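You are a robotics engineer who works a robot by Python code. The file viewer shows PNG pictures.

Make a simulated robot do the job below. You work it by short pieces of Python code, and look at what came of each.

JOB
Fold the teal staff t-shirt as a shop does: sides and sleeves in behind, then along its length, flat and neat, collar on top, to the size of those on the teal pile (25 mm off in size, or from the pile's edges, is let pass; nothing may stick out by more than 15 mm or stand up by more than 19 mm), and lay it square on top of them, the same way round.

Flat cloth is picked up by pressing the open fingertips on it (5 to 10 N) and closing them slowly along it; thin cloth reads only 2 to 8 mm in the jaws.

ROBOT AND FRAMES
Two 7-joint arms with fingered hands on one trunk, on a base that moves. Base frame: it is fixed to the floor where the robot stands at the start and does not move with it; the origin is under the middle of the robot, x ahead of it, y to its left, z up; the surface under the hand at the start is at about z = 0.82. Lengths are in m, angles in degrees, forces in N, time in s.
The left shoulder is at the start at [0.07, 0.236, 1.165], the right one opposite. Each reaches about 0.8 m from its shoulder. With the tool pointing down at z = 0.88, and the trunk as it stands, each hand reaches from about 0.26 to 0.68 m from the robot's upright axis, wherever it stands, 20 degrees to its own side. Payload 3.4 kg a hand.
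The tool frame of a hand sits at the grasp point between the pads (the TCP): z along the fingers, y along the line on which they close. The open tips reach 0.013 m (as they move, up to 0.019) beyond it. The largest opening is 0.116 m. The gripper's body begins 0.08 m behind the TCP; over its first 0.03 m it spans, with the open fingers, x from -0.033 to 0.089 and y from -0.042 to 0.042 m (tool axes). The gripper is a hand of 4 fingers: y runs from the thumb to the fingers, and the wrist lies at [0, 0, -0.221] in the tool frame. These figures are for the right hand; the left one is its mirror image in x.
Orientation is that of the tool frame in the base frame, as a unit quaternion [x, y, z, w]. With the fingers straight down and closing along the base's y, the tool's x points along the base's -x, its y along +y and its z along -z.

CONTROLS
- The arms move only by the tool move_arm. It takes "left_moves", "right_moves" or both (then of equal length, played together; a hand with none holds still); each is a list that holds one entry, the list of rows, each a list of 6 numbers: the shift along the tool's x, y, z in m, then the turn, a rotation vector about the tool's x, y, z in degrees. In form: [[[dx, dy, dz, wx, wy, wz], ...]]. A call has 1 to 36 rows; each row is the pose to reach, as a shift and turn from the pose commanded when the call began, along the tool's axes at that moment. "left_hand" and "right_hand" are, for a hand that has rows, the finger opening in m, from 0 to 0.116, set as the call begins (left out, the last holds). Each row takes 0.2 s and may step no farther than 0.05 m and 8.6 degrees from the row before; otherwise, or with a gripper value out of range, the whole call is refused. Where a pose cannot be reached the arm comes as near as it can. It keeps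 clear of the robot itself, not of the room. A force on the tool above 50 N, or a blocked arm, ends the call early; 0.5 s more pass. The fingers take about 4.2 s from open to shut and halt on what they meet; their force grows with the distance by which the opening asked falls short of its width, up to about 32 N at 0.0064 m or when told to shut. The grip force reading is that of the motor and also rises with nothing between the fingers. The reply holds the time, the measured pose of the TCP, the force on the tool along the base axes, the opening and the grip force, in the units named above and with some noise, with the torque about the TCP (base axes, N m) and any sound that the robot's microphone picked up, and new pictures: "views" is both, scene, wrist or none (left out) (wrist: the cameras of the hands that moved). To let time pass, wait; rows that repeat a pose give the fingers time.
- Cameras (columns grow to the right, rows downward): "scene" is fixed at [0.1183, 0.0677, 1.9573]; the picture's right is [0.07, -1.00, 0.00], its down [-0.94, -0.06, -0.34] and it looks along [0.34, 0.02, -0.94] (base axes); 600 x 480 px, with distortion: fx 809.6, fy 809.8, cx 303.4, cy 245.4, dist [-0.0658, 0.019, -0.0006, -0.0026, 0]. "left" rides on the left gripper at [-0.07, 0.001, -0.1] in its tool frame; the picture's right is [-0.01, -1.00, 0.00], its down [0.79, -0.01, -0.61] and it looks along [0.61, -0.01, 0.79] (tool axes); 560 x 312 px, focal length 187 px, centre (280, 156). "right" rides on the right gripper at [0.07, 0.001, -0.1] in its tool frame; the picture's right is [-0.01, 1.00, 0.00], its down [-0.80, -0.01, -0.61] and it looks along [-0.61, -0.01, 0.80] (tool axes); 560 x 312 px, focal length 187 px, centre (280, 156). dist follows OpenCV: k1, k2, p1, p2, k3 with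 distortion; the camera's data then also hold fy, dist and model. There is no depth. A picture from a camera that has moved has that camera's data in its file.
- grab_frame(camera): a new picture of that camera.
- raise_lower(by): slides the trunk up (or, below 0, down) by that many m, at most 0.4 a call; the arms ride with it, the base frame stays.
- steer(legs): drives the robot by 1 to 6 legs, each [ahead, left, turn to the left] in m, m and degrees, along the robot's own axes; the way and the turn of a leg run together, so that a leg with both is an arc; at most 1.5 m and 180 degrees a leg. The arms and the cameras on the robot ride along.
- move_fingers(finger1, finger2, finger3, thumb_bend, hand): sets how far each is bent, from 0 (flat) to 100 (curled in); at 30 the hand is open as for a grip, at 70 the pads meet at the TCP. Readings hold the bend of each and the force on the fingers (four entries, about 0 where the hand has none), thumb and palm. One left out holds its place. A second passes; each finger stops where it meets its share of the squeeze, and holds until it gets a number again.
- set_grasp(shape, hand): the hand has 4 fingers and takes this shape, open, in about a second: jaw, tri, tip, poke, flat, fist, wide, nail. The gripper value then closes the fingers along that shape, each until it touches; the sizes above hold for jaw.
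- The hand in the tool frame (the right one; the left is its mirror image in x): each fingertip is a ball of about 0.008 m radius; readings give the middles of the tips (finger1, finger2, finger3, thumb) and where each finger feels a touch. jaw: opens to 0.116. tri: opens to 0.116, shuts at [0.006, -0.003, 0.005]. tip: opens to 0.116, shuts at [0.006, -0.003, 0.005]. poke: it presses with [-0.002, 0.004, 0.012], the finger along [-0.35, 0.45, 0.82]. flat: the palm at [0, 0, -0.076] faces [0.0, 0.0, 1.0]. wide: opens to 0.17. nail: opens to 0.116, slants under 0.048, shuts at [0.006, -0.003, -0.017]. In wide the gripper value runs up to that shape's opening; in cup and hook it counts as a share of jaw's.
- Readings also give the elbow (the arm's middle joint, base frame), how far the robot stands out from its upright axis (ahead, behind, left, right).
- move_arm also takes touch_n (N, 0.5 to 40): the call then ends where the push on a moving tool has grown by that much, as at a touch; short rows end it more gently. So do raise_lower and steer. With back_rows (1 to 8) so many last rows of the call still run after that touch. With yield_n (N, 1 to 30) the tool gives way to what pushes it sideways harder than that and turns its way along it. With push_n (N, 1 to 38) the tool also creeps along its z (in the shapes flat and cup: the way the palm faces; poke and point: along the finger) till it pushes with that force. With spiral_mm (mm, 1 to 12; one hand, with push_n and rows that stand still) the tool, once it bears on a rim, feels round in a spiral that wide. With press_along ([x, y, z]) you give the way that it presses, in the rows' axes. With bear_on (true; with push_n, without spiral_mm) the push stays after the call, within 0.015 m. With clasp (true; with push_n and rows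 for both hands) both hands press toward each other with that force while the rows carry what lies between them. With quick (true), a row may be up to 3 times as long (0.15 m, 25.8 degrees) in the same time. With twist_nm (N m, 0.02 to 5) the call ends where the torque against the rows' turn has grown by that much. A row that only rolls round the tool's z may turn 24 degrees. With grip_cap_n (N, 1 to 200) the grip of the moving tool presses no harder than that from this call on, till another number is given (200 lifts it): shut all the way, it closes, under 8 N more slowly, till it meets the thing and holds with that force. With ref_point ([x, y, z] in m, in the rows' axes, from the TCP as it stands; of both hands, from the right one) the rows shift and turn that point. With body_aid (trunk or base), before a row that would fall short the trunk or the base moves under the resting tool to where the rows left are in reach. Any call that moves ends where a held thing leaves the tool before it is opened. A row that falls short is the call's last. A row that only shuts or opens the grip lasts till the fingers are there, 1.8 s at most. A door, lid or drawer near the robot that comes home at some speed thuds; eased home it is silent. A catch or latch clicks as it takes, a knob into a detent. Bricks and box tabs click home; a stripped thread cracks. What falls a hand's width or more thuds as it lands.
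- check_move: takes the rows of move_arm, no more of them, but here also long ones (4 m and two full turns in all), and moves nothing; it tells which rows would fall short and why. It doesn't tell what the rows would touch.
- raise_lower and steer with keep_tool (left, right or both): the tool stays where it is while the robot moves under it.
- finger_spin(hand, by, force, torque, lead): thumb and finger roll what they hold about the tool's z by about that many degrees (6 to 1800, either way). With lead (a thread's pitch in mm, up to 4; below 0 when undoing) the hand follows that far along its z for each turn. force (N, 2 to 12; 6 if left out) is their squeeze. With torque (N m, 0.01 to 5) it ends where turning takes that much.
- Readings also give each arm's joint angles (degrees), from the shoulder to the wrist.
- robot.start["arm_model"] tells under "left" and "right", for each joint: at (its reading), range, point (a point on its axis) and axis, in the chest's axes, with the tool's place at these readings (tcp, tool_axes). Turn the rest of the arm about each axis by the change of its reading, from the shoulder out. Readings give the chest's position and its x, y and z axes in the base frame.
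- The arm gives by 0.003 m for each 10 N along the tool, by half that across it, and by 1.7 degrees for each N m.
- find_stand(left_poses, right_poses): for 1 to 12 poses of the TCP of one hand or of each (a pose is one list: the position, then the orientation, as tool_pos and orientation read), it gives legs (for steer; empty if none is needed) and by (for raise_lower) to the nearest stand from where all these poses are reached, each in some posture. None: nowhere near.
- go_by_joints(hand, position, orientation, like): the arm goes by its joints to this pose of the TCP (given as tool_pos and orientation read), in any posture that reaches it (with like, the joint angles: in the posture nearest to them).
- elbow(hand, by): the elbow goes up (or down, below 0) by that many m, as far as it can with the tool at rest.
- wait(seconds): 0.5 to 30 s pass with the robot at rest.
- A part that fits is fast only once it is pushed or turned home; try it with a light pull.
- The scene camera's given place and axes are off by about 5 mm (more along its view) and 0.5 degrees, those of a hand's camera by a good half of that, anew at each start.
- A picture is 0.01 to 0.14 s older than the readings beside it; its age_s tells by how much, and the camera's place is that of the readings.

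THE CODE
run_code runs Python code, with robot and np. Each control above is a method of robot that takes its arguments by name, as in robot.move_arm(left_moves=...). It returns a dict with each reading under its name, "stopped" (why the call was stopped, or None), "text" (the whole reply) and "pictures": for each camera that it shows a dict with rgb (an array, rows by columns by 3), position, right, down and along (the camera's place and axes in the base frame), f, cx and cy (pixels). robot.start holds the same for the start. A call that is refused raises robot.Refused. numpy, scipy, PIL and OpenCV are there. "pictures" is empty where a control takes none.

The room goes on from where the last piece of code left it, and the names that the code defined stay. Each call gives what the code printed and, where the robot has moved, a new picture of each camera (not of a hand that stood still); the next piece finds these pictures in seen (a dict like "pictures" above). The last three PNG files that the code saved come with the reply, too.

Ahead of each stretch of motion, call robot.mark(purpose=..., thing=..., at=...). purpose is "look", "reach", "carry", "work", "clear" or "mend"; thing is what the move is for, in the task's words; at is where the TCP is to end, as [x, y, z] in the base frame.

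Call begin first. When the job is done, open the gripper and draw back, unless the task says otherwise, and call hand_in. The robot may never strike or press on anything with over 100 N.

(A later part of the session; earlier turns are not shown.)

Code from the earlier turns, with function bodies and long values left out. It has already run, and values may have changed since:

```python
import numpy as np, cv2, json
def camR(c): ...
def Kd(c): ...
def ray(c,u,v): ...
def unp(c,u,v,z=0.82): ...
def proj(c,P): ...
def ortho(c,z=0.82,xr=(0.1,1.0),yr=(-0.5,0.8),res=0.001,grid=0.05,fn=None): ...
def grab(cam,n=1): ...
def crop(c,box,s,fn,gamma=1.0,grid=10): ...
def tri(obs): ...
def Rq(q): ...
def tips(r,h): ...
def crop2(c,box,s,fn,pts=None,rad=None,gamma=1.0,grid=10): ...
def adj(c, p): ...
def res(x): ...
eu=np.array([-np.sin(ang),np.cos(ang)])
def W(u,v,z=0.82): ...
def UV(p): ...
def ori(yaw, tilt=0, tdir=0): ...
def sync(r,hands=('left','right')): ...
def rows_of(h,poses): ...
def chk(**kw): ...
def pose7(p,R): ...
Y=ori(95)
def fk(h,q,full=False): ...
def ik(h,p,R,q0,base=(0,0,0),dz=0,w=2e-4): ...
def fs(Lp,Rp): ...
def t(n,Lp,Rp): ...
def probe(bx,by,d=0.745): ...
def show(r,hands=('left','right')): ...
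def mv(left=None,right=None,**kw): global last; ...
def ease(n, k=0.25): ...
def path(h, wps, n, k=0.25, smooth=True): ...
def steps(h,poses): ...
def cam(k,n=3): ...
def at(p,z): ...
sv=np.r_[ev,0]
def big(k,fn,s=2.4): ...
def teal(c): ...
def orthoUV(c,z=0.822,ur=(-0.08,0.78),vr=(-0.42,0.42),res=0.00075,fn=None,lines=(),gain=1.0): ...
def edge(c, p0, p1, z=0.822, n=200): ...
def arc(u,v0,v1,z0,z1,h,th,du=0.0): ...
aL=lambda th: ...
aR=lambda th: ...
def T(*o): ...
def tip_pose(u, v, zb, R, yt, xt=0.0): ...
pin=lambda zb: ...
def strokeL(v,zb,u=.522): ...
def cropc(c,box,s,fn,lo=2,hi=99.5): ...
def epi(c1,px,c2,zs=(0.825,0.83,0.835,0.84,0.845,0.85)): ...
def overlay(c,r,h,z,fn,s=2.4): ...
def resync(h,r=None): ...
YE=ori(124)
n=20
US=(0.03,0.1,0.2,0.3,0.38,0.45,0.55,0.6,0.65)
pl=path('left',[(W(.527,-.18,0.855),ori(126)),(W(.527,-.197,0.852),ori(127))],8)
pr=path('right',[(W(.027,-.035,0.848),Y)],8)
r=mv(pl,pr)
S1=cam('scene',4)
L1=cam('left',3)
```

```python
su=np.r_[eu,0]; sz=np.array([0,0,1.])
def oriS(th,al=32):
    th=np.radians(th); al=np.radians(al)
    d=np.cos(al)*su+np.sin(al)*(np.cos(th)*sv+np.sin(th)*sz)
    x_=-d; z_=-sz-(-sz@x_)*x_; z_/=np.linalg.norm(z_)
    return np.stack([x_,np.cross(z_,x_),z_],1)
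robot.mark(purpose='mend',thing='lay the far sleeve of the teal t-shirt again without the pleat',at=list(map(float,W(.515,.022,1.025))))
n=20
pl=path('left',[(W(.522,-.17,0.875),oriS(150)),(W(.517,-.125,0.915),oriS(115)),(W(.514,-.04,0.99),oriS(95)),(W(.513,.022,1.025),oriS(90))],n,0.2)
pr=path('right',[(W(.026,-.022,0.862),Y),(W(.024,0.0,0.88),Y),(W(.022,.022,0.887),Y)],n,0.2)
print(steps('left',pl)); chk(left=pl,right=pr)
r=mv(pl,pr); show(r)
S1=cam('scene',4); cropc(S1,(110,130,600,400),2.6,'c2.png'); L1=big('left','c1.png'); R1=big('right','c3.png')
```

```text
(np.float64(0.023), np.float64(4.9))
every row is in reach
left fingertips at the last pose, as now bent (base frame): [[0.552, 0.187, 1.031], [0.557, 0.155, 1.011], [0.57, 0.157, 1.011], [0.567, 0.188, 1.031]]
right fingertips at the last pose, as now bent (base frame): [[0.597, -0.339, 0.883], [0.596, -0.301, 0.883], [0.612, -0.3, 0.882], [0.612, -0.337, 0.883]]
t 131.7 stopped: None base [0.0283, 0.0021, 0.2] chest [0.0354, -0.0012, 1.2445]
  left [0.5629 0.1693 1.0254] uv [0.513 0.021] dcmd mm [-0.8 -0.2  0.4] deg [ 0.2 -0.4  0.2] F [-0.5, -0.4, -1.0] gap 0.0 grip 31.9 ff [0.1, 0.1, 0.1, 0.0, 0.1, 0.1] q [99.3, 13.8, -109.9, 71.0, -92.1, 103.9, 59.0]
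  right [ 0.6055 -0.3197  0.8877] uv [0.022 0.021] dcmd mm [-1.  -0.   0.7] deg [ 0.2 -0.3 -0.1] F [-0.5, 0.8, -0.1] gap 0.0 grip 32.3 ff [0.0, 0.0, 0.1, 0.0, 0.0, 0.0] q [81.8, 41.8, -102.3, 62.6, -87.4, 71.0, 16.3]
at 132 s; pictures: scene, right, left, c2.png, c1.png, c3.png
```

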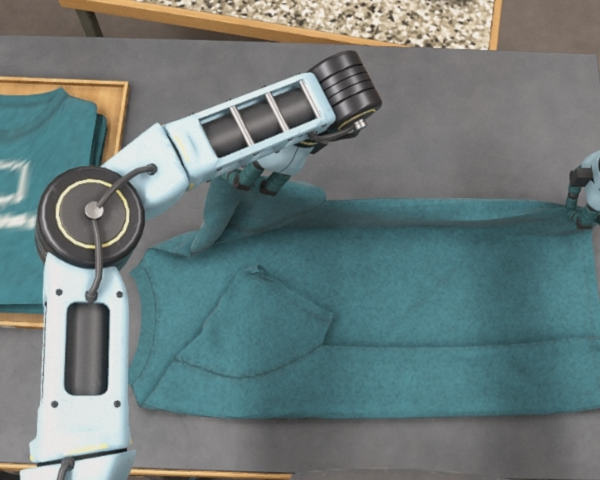

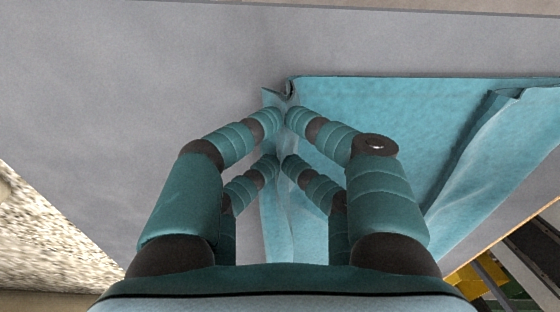

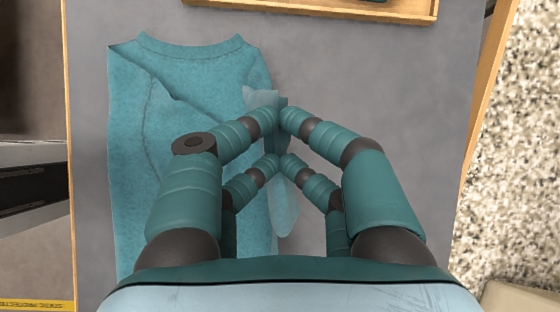

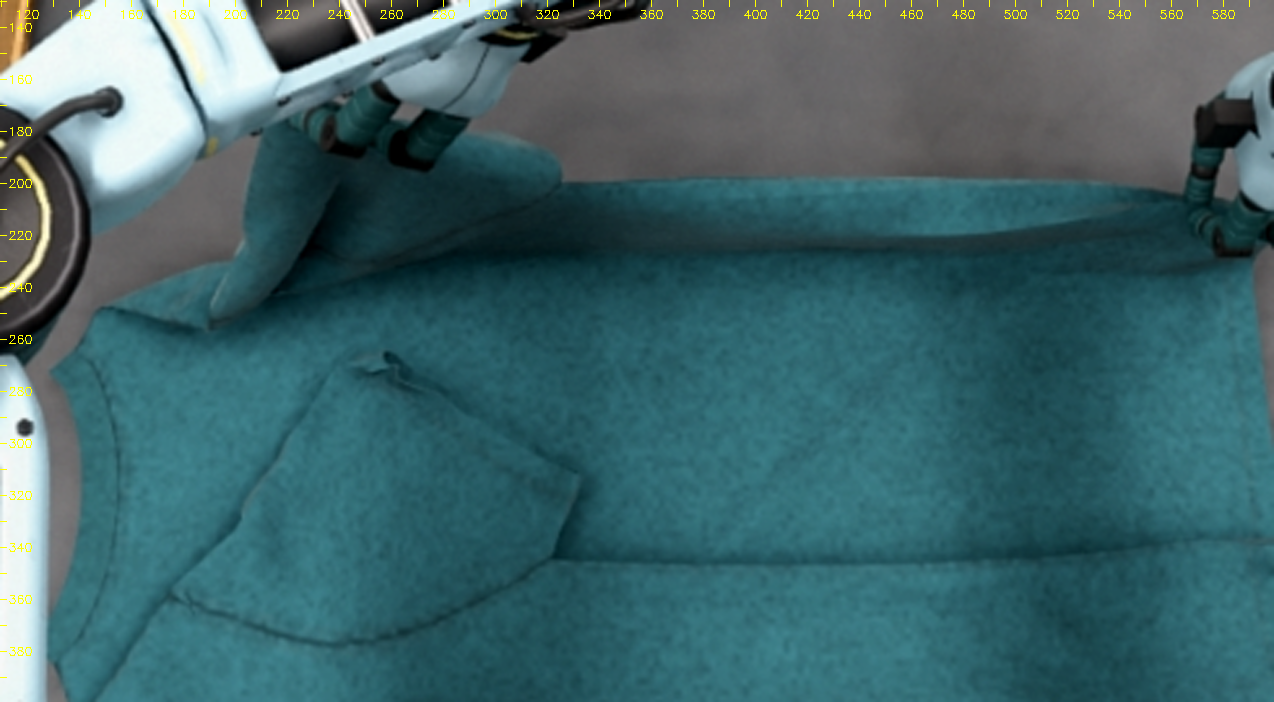

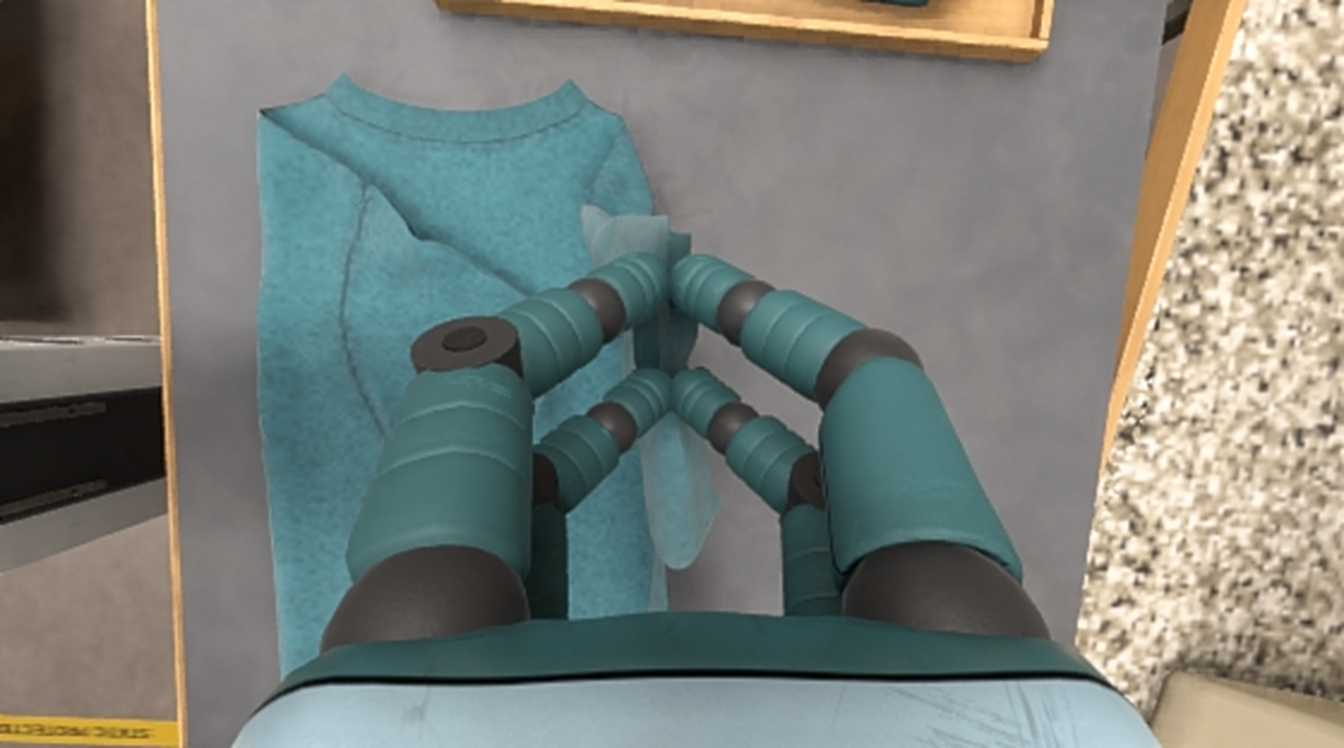

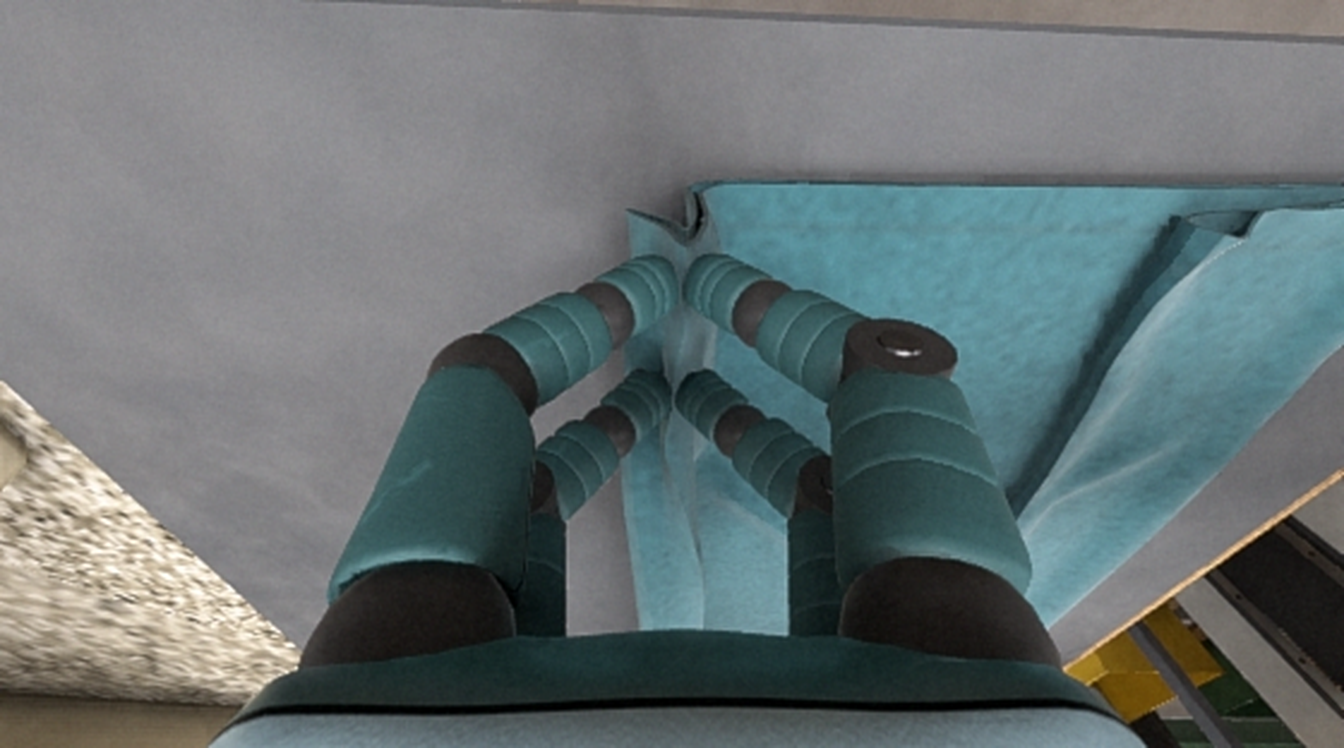

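```python
pl=path('left',[(W(.495,.058,1.024),oriS(88,36))],7)
r=mv(pl); show(r)
S1=cam('scene',4); cropc(S1,(110,130,420,400),4,'c2.png'); L1=big('left','c1.png')
```

```text
t 134.1 stopped: None base [0.0283, 0.0021, 0.2] chest [0.0355, -0.0014, 1.2445]
  left [0.6001 0.1542 1.0251] uv [0.495 0.057] dcmd mm [-1.  -0.5  1.1] deg [-0.1 -0.  -0.1] F [-0.1, -0.1, -0.9] gap 0.0 grip 32.0 ff [0.0, 0.1, 0.1, 0.0, 0.0, 0.0] q [96.2, 1.8, -112.0, 50.5, -94.6, 104.5, 48.4]
  right [ 0.6055 -0.3199  0.8878] uv [0.022 0.021] dcmd mm [-1.  -0.2  0.8] deg [ 0.2 -0.3 -0.1] F [-0.4, 0.3, -0.2] gap 0.0 grip 32.3 ff [0.1, 0.0, 0.0, 0.1, 0.0, 0.0] q [81.8, 41.8, -102.3, 62.7, -87.4, 71.0, 16.3]
at 134 s; pictures: scene, left, c2.png, c1.png
```

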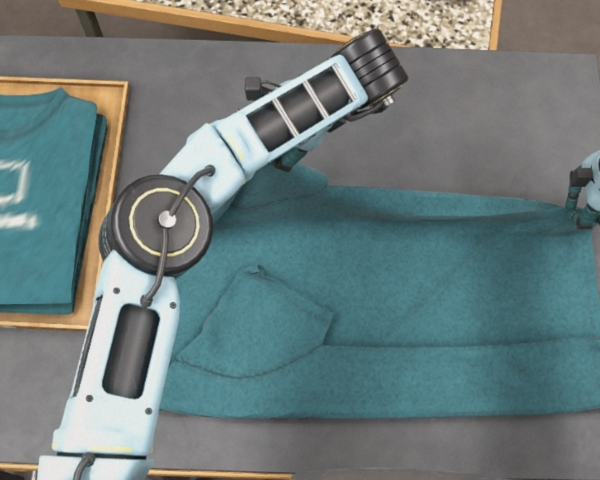

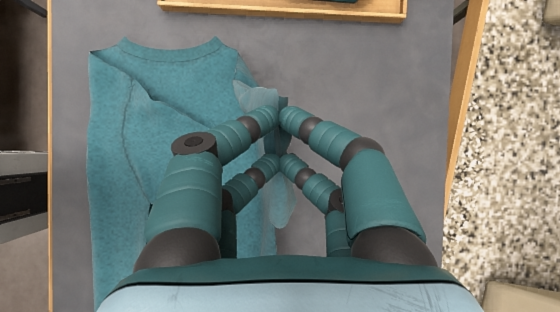

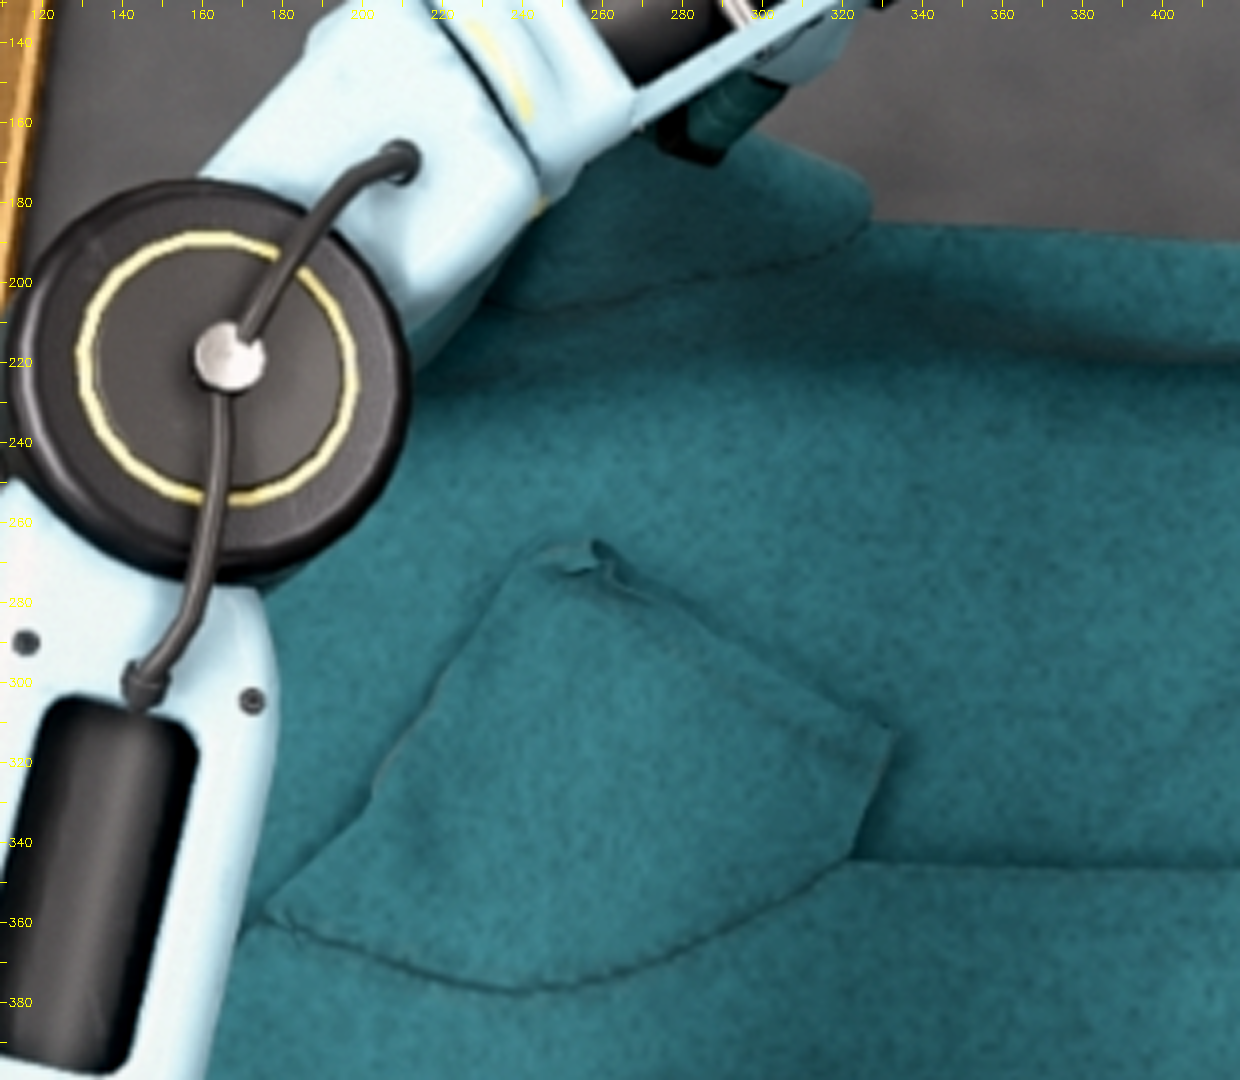

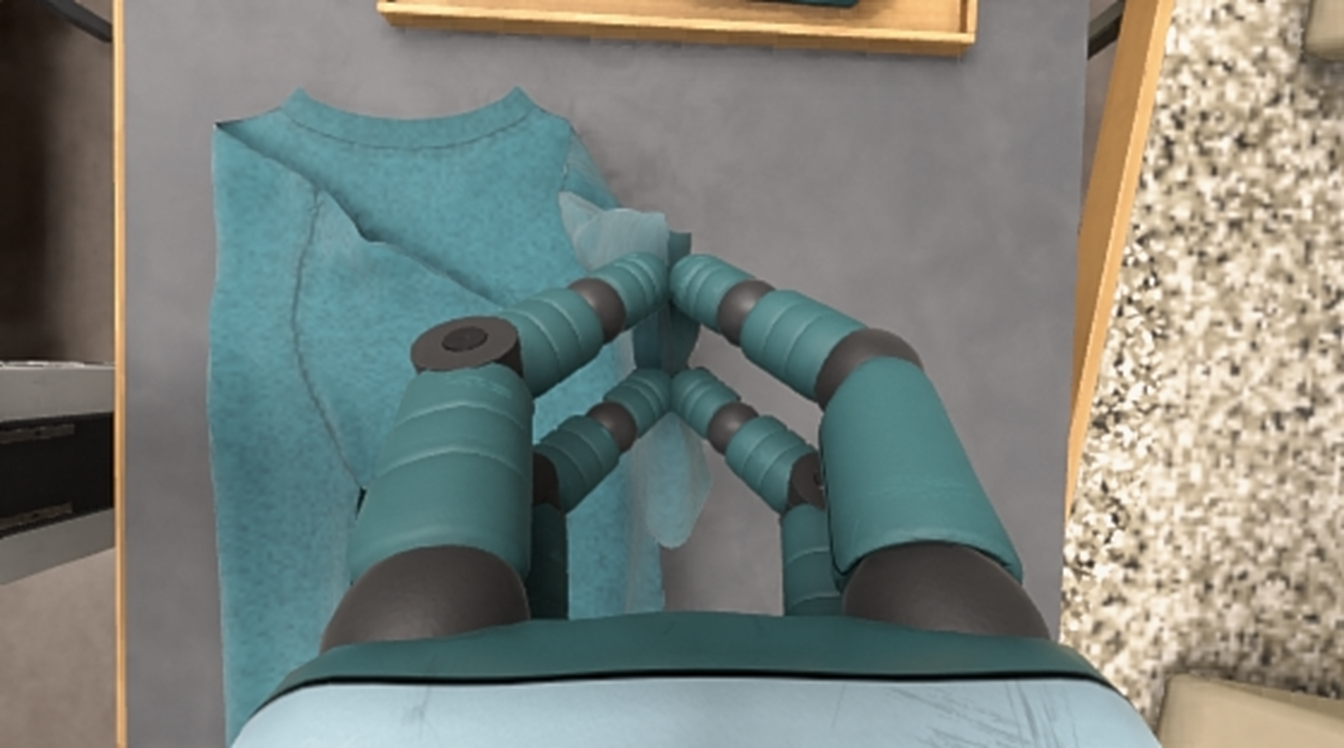

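```python
L1=cam('left',6); cropc(L1,(200,30,320,170),8,'c1.png',1,99)
for px in [(233.5,81),(238,52),(252,88),(242,110),(276,89)]:
    print(px,[(z,UV(unp(L1,*px,z)).round(3).tolist()) for z in (0.825,0.86,0.9,0.95,1.0,1.03)])
```

```text
(233.5, 81) [(0.825, [0.613, -0.016]), (0.86, [0.6, -0.008]), (0.9, [0.585, 0.002]), (0.95, [0.566, 0.013]), (1.0, [0.548, 0.025]), (1.03, [0.536, 0.031])]
(238, 52) [(0.825, [0.661, -0.007]), (0.86, [0.643, 0.0]), (0.9, [0.622, 0.008]), (0.95, [0.596, 0.018]), (1.0, [0.57, 0.029]), (1.03, [0.554, 0.035])]
(252, 88) [(0.825, [0.601, 0.015]), (0.86, [0.589, 0.02]), (0.9, [0.575, 0.025]), (0.95, [0.559, 0.032]), (1.0, [0.542, 0.039]), (1.03, [0.532, 0.043])]
(242, 110) [(0.825, [0.564, -0.002]), (0.86, [0.556, 0.004]), (0.9, [0.547, 0.012]), (0.95, [0.536, 0.021]), (1.0, [0.525, 0.031]), (1.03, [0.519, 0.036])]
(276, 89) [(0.825, [0.598, 0.056]), (0.86, [0.587, 0.056]), (0.9, [0.574, 0.057]), (0.95, [0.557, 0.057]), (1.0, [0.541, 0.057]), (1.03, [0.531, 0.058])]
at 134 s; pictures: c1.png
```

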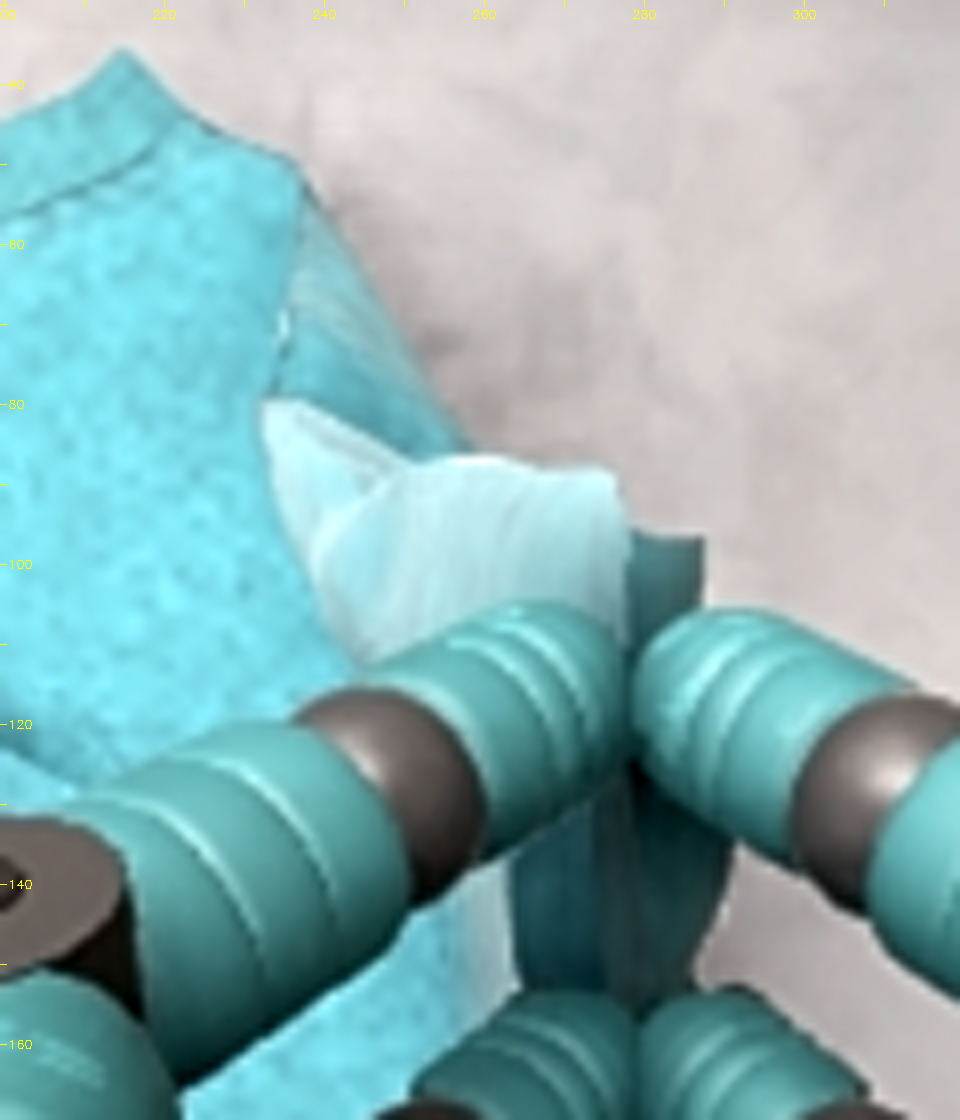

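```python
pl=path('left',[(W(.482,.062,1.026),oriS(38,48))],9)
print(steps('left',pl)); chk(left=pl)
r=mv(pl); show(r)
S1=cam('scene',4); cropc(S1,(110,130,420,400),4,'c2.png'); L1=big('left','c1.png')
```

```text
(np.float64(0.002), np.float64(6.0))
every row is in reach
left fingertips at the last pose, as now bent (base frame): [[0.609, 0.163, 1.031], [0.59, 0.135, 1.014], [0.602, 0.127, 1.014], [0.621, 0.153, 1.031]]
t 136.5 stopped: None base [0.0283, 0.0021, 0.2] chest [0.0353, -0.001, 1.2445]
  left [0.6047 0.1422 1.0267] uv [0.482 0.06 ] dcmd mm [-1.6  0.1  0.7] deg [-0.1 -0.1  0.2] F [-0.8, -0.3, 0.4] gap 0.0 grip 32.3 ff [0.0, 0.0, 0.0, 0.0, 0.1, 0.0] q [102.1, 18.9, -110.0, 81.7, -101.1, 87.6, 26.6]
  right [ 0.6055 -0.3196  0.8879] uv [0.022 0.021] dcmd mm [-1.   0.1  0.9] deg [ 0.2 -0.3 -0.1] F [-0.3, 0.5, -0.3] gap 0.0 grip 31.7 ff [0.1, 0.0, 0.0, 0.0, 0.0, 0.1] q [81.8, 41.8, -102.3, 62.6, -87.4, 71.0, 16.3]
at 137 s; pictures: scene, left, c2.png, c1.png
```

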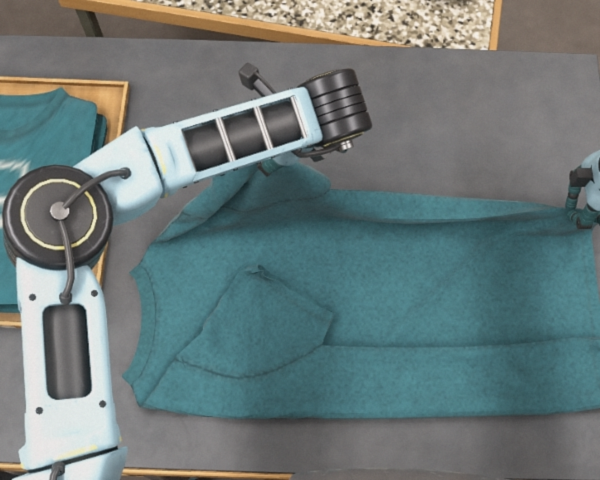

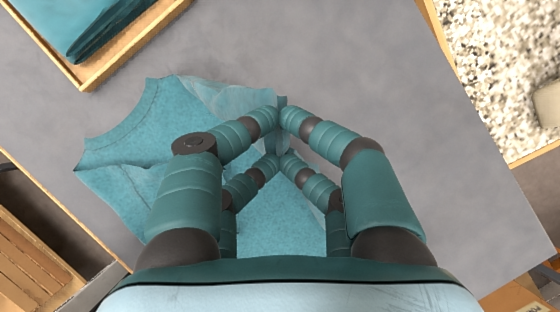

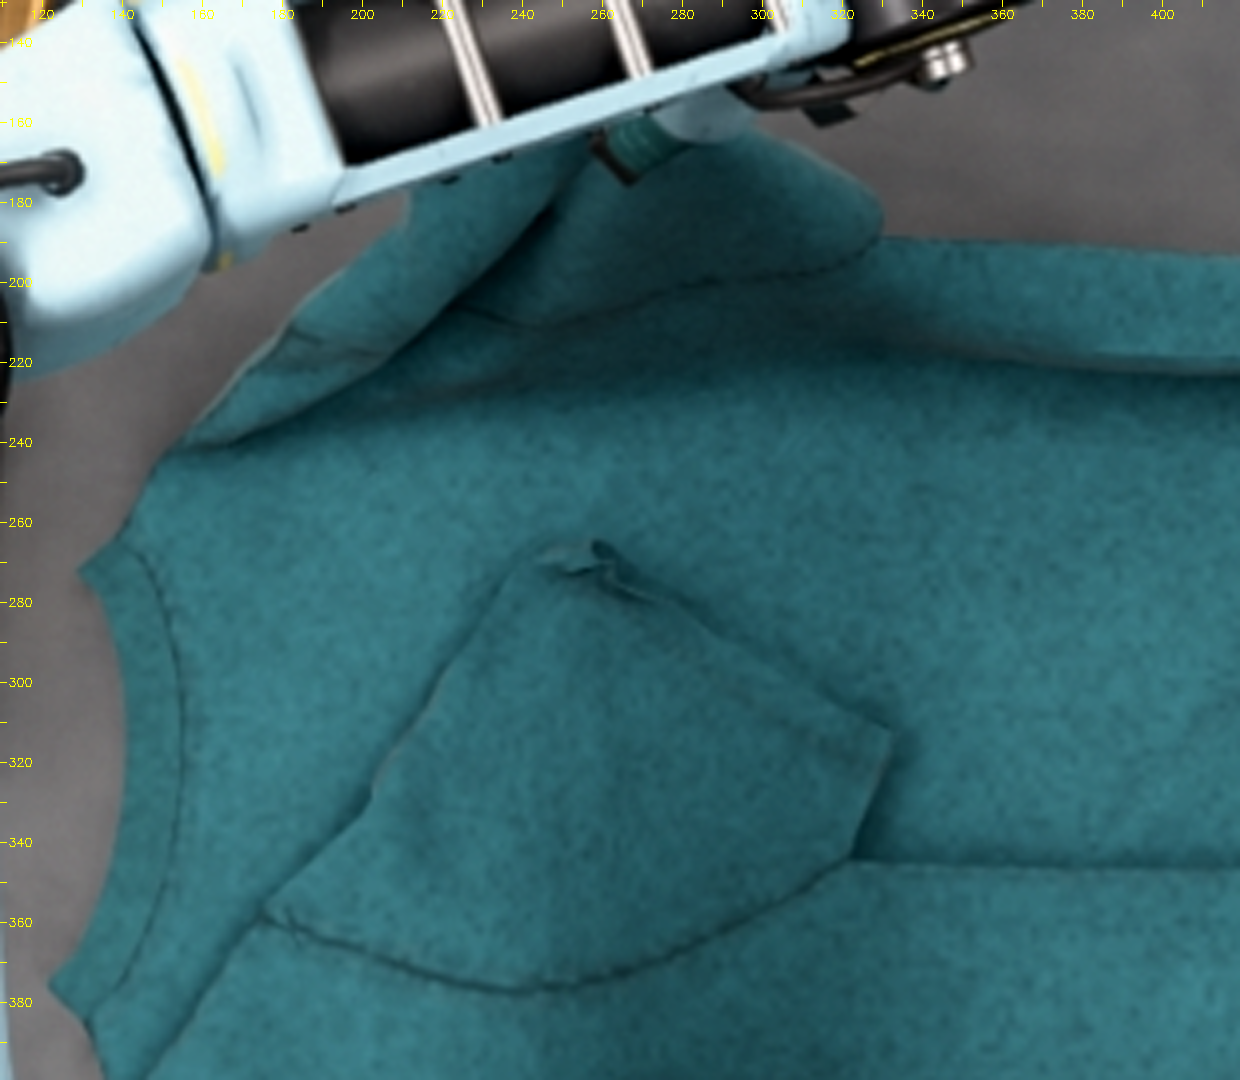

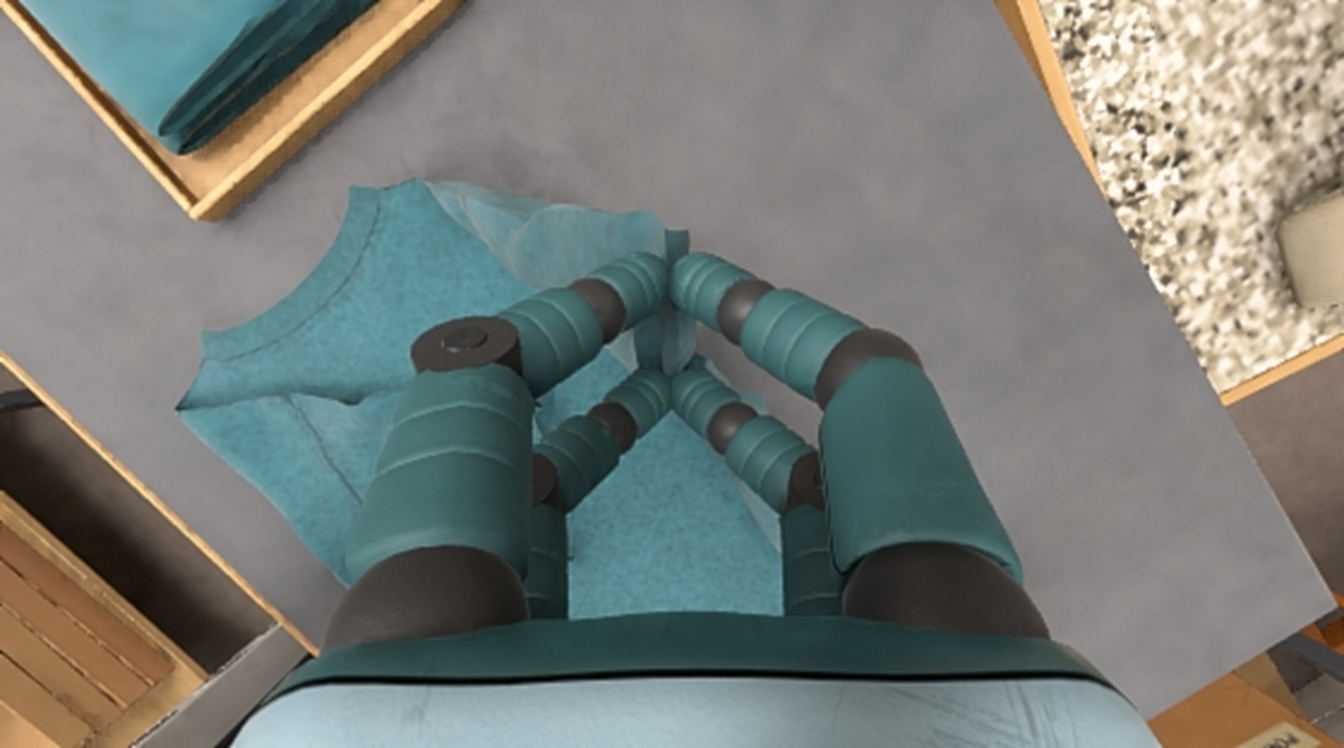

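```python
robot.mark(purpose='work',thing='fold the far side and sleeve of the teal t-shirt in',at=list(map(float,W(.514,-.158,0.856))))
n=24
pl=path('left',[(W(.484,0.005,1.024),oriS(45,46)),(W(.487,-.035,0.990),oriS(55,44)),(W(.496,-.09,0.932),oriS(80,38)),(W(.508,-.135,0.882),oriS(120,32)),(W(.514,-.158,0.856),oriS(160,30))],n,0.18)
pr=path('right',[(W(.020,0.002,0.885),Y),(W(.021,-.014,0.866),Y),(W(.026,-.027,0.849),Y)],n,0.25)
print(steps('left',pl)); chk(left=pl,right=pr)
r=mv(pl,pr); show(r)
S1=cam('scene',4); cropc(S1,(110,200,600,430),2.6,'c2.png'); L1=cam('left',3); orthoUV(L1,0.83,(0.36,0.72),(-0.28,0.05),0.0004,'c3.png',gain=1.6); R1=big('right','c1.png')
print([float(edge(S1,(u,-0.32),(u,-0.2),0.825)[1]) for u in US])
print([float(edge(S1,(u,0.07),(u,-0.03),0.827)[1]) for u in US])
```

```text
(np.float64(0.021), np.float64(5.7))
every row is in reach
left fingertips at the last pose, as now bent (base frame): [[0.365, 0.166, 0.854], [0.388, 0.136, 0.848], [0.399, 0.143, 0.848], [0.378, 0.174, 0.854]]
right fingertips at the last pose, as now bent (base frame): [[0.548, -0.339, 0.844], [0.547, -0.301, 0.844], [0.563, -0.3, 0.843], [0.563, -0.337, 0.844]]
t 143.0 stopped: None base [0.0283, 0.0021, 0.2] chest [0.0346, -0.0009, 1.2433]
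  left [0.3842 0.1546 0.8565] uv [ 0.514 -0.158] dcmd mm [-0.1 -0.2  0.5] deg [ 0.3 -0.1 -0.1] F [-0.1, 0.0, -0.3] gap 0.0 grip 31.5 ff [0.1, 0.0, 0.0, 0.0, 0.0, 0.0] q [82.9, 39.0, -114.1, 114.0, -104.1, 76.0, 112.0]
  right [ 0.5563 -0.3191  0.8492] uv [ 0.027 -0.028] dcmd mm [-1.   0.9  0.2] deg [ 0.2 -0.3 -0.1] F [-0.1, -0.1, 0.2] gap 0.0 grip 32.3 ff [0.0, 0.1, 0.1, 0.0, 0.0, 0.1] q [78.8, 49.6, -104.6, 76.5, -92.2, 65.4, 23.6]
[-0.2603, -0.2657, -0.2663, -0.2669, -0.2663, -0.2639, -0.2627, -0.2567, -0.2482]
[0.0358, 0.0077, 0.0142, 0.0152, 0.0147, 0.0152, 0.0142, 0.0112, 0.07]
at 143 s; pictures: scene, right, left, c2.png, c3.png, c1.png
```

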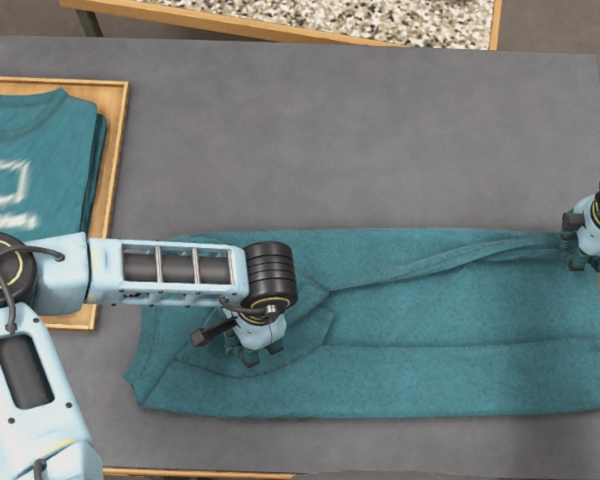

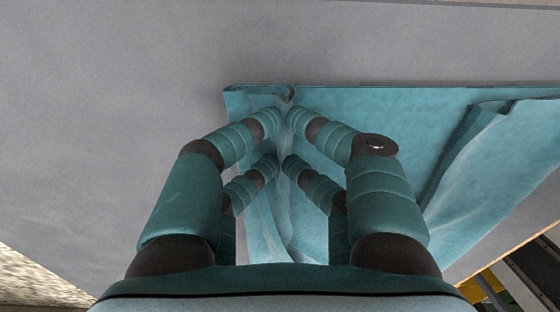

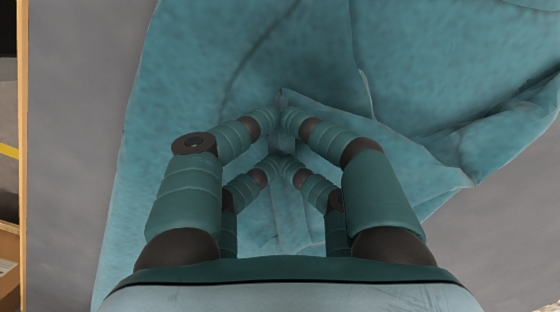

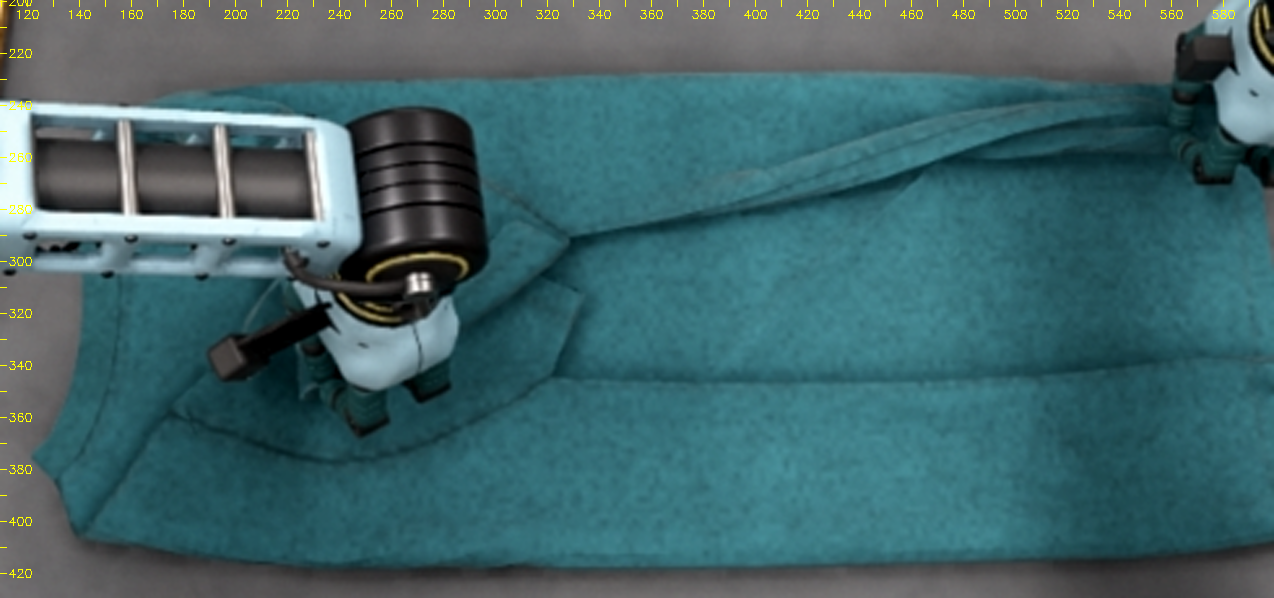

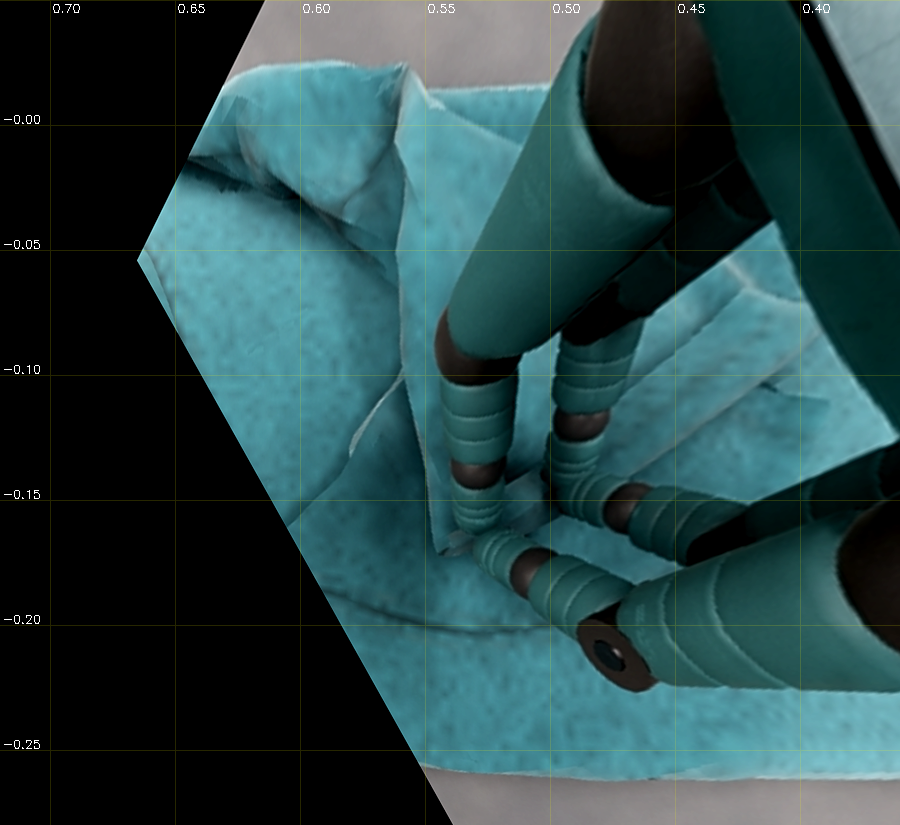

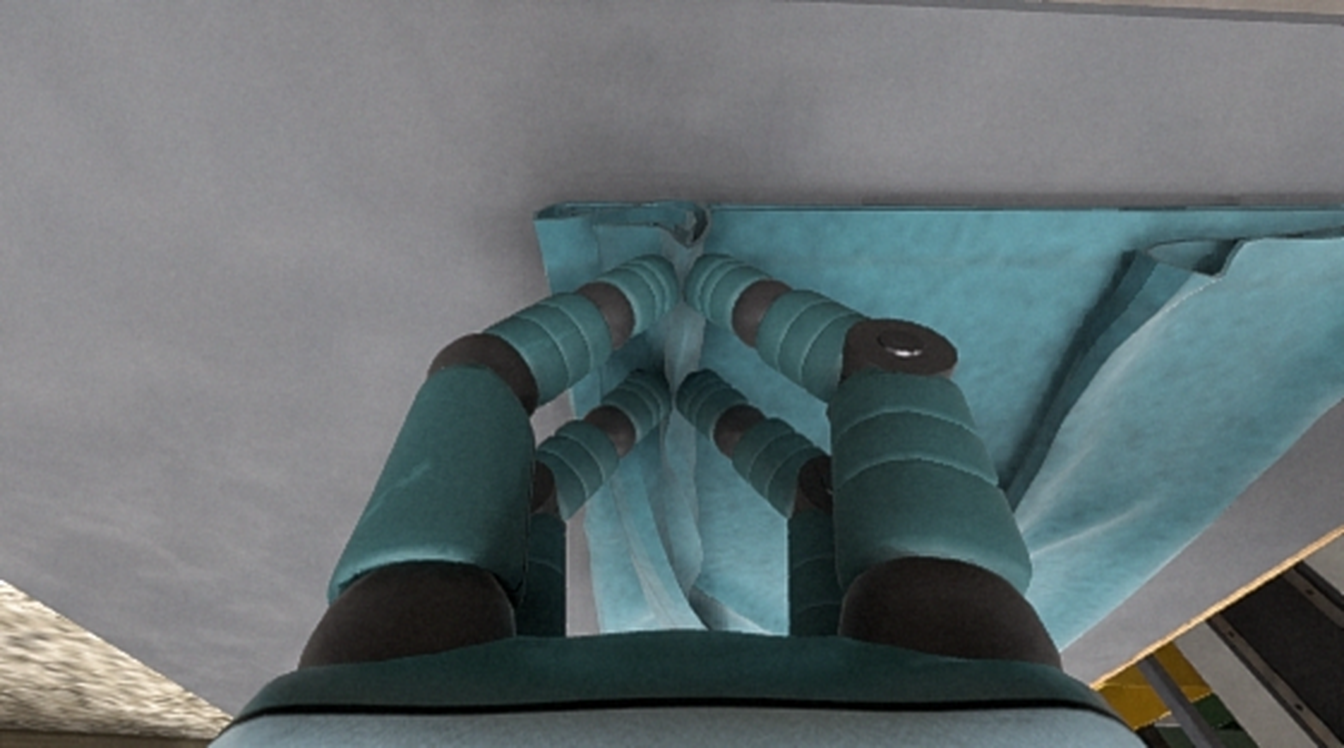

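```python
pl=path('left',[(W(.503,-.172,0.855),ori(131)),(W(.490,-.184,0.853),ori(138))],9)
chk(left=pl)
r=mv(pl); show(r)
S1=cam('scene',4); cropc(S1,(110,200,420,430),4,'c2.png'); L1=cam('left',3); orthoUV(L1,0.83,(0.36,0.72),(-0.28,0.05),0.0004,'c3.png',gain=1.6)
print([float(edge(S1,(u,0.07),(u,-0.03),0.827)[1]) for u in US])
```

```text
every row is in reach
left fingertips at the last pose, as now bent (base frame): [[0.34, 0.135, 0.848], [0.371, 0.112, 0.849], [0.377, 0.119, 0.849], [0.351, 0.145, 0.848]]
t 145.1 stopped: None base [0.0283, 0.0021, 0.2] chest [0.0344, -0.0009, 1.2437]
  left [0.3602 0.1288 0.8535] uv [ 0.49  -0.184] dcmd mm [-0.3  0.2  0.5] deg [ 0.   0.1 -0.2] F [-0.1, 0.8, -0.5] gap 0.0 grip 32.3 ff [0.1, 0.1, 0.0, 0.1, 0.0, 0.0] q [79.9, 43.5, -113.9, 123.4, -114.5, 69.3, 133.6]
  right [ 0.5563 -0.3195  0.8495] uv [ 0.027 -0.028] dcmd mm [-1.   0.5  0.5] deg [ 0.2 -0.3 -0.1] F [-0.2, 0.0, 0.1] gap 0.0 grip 32.0 ff [0.0, 0.0, 0.1, 0.0, 0.0, 0.0] q [78.7, 49.6, -104.6, 76.4, -92.2, 65.4, 23.5]
[0.0087, 0.0077, 0.0147, 0.0152, 0.0137, 0.0107, 0.0072, 0.0012, -0.0089]
at 145 s; pictures: scene, left, c2.png, c3.png
```

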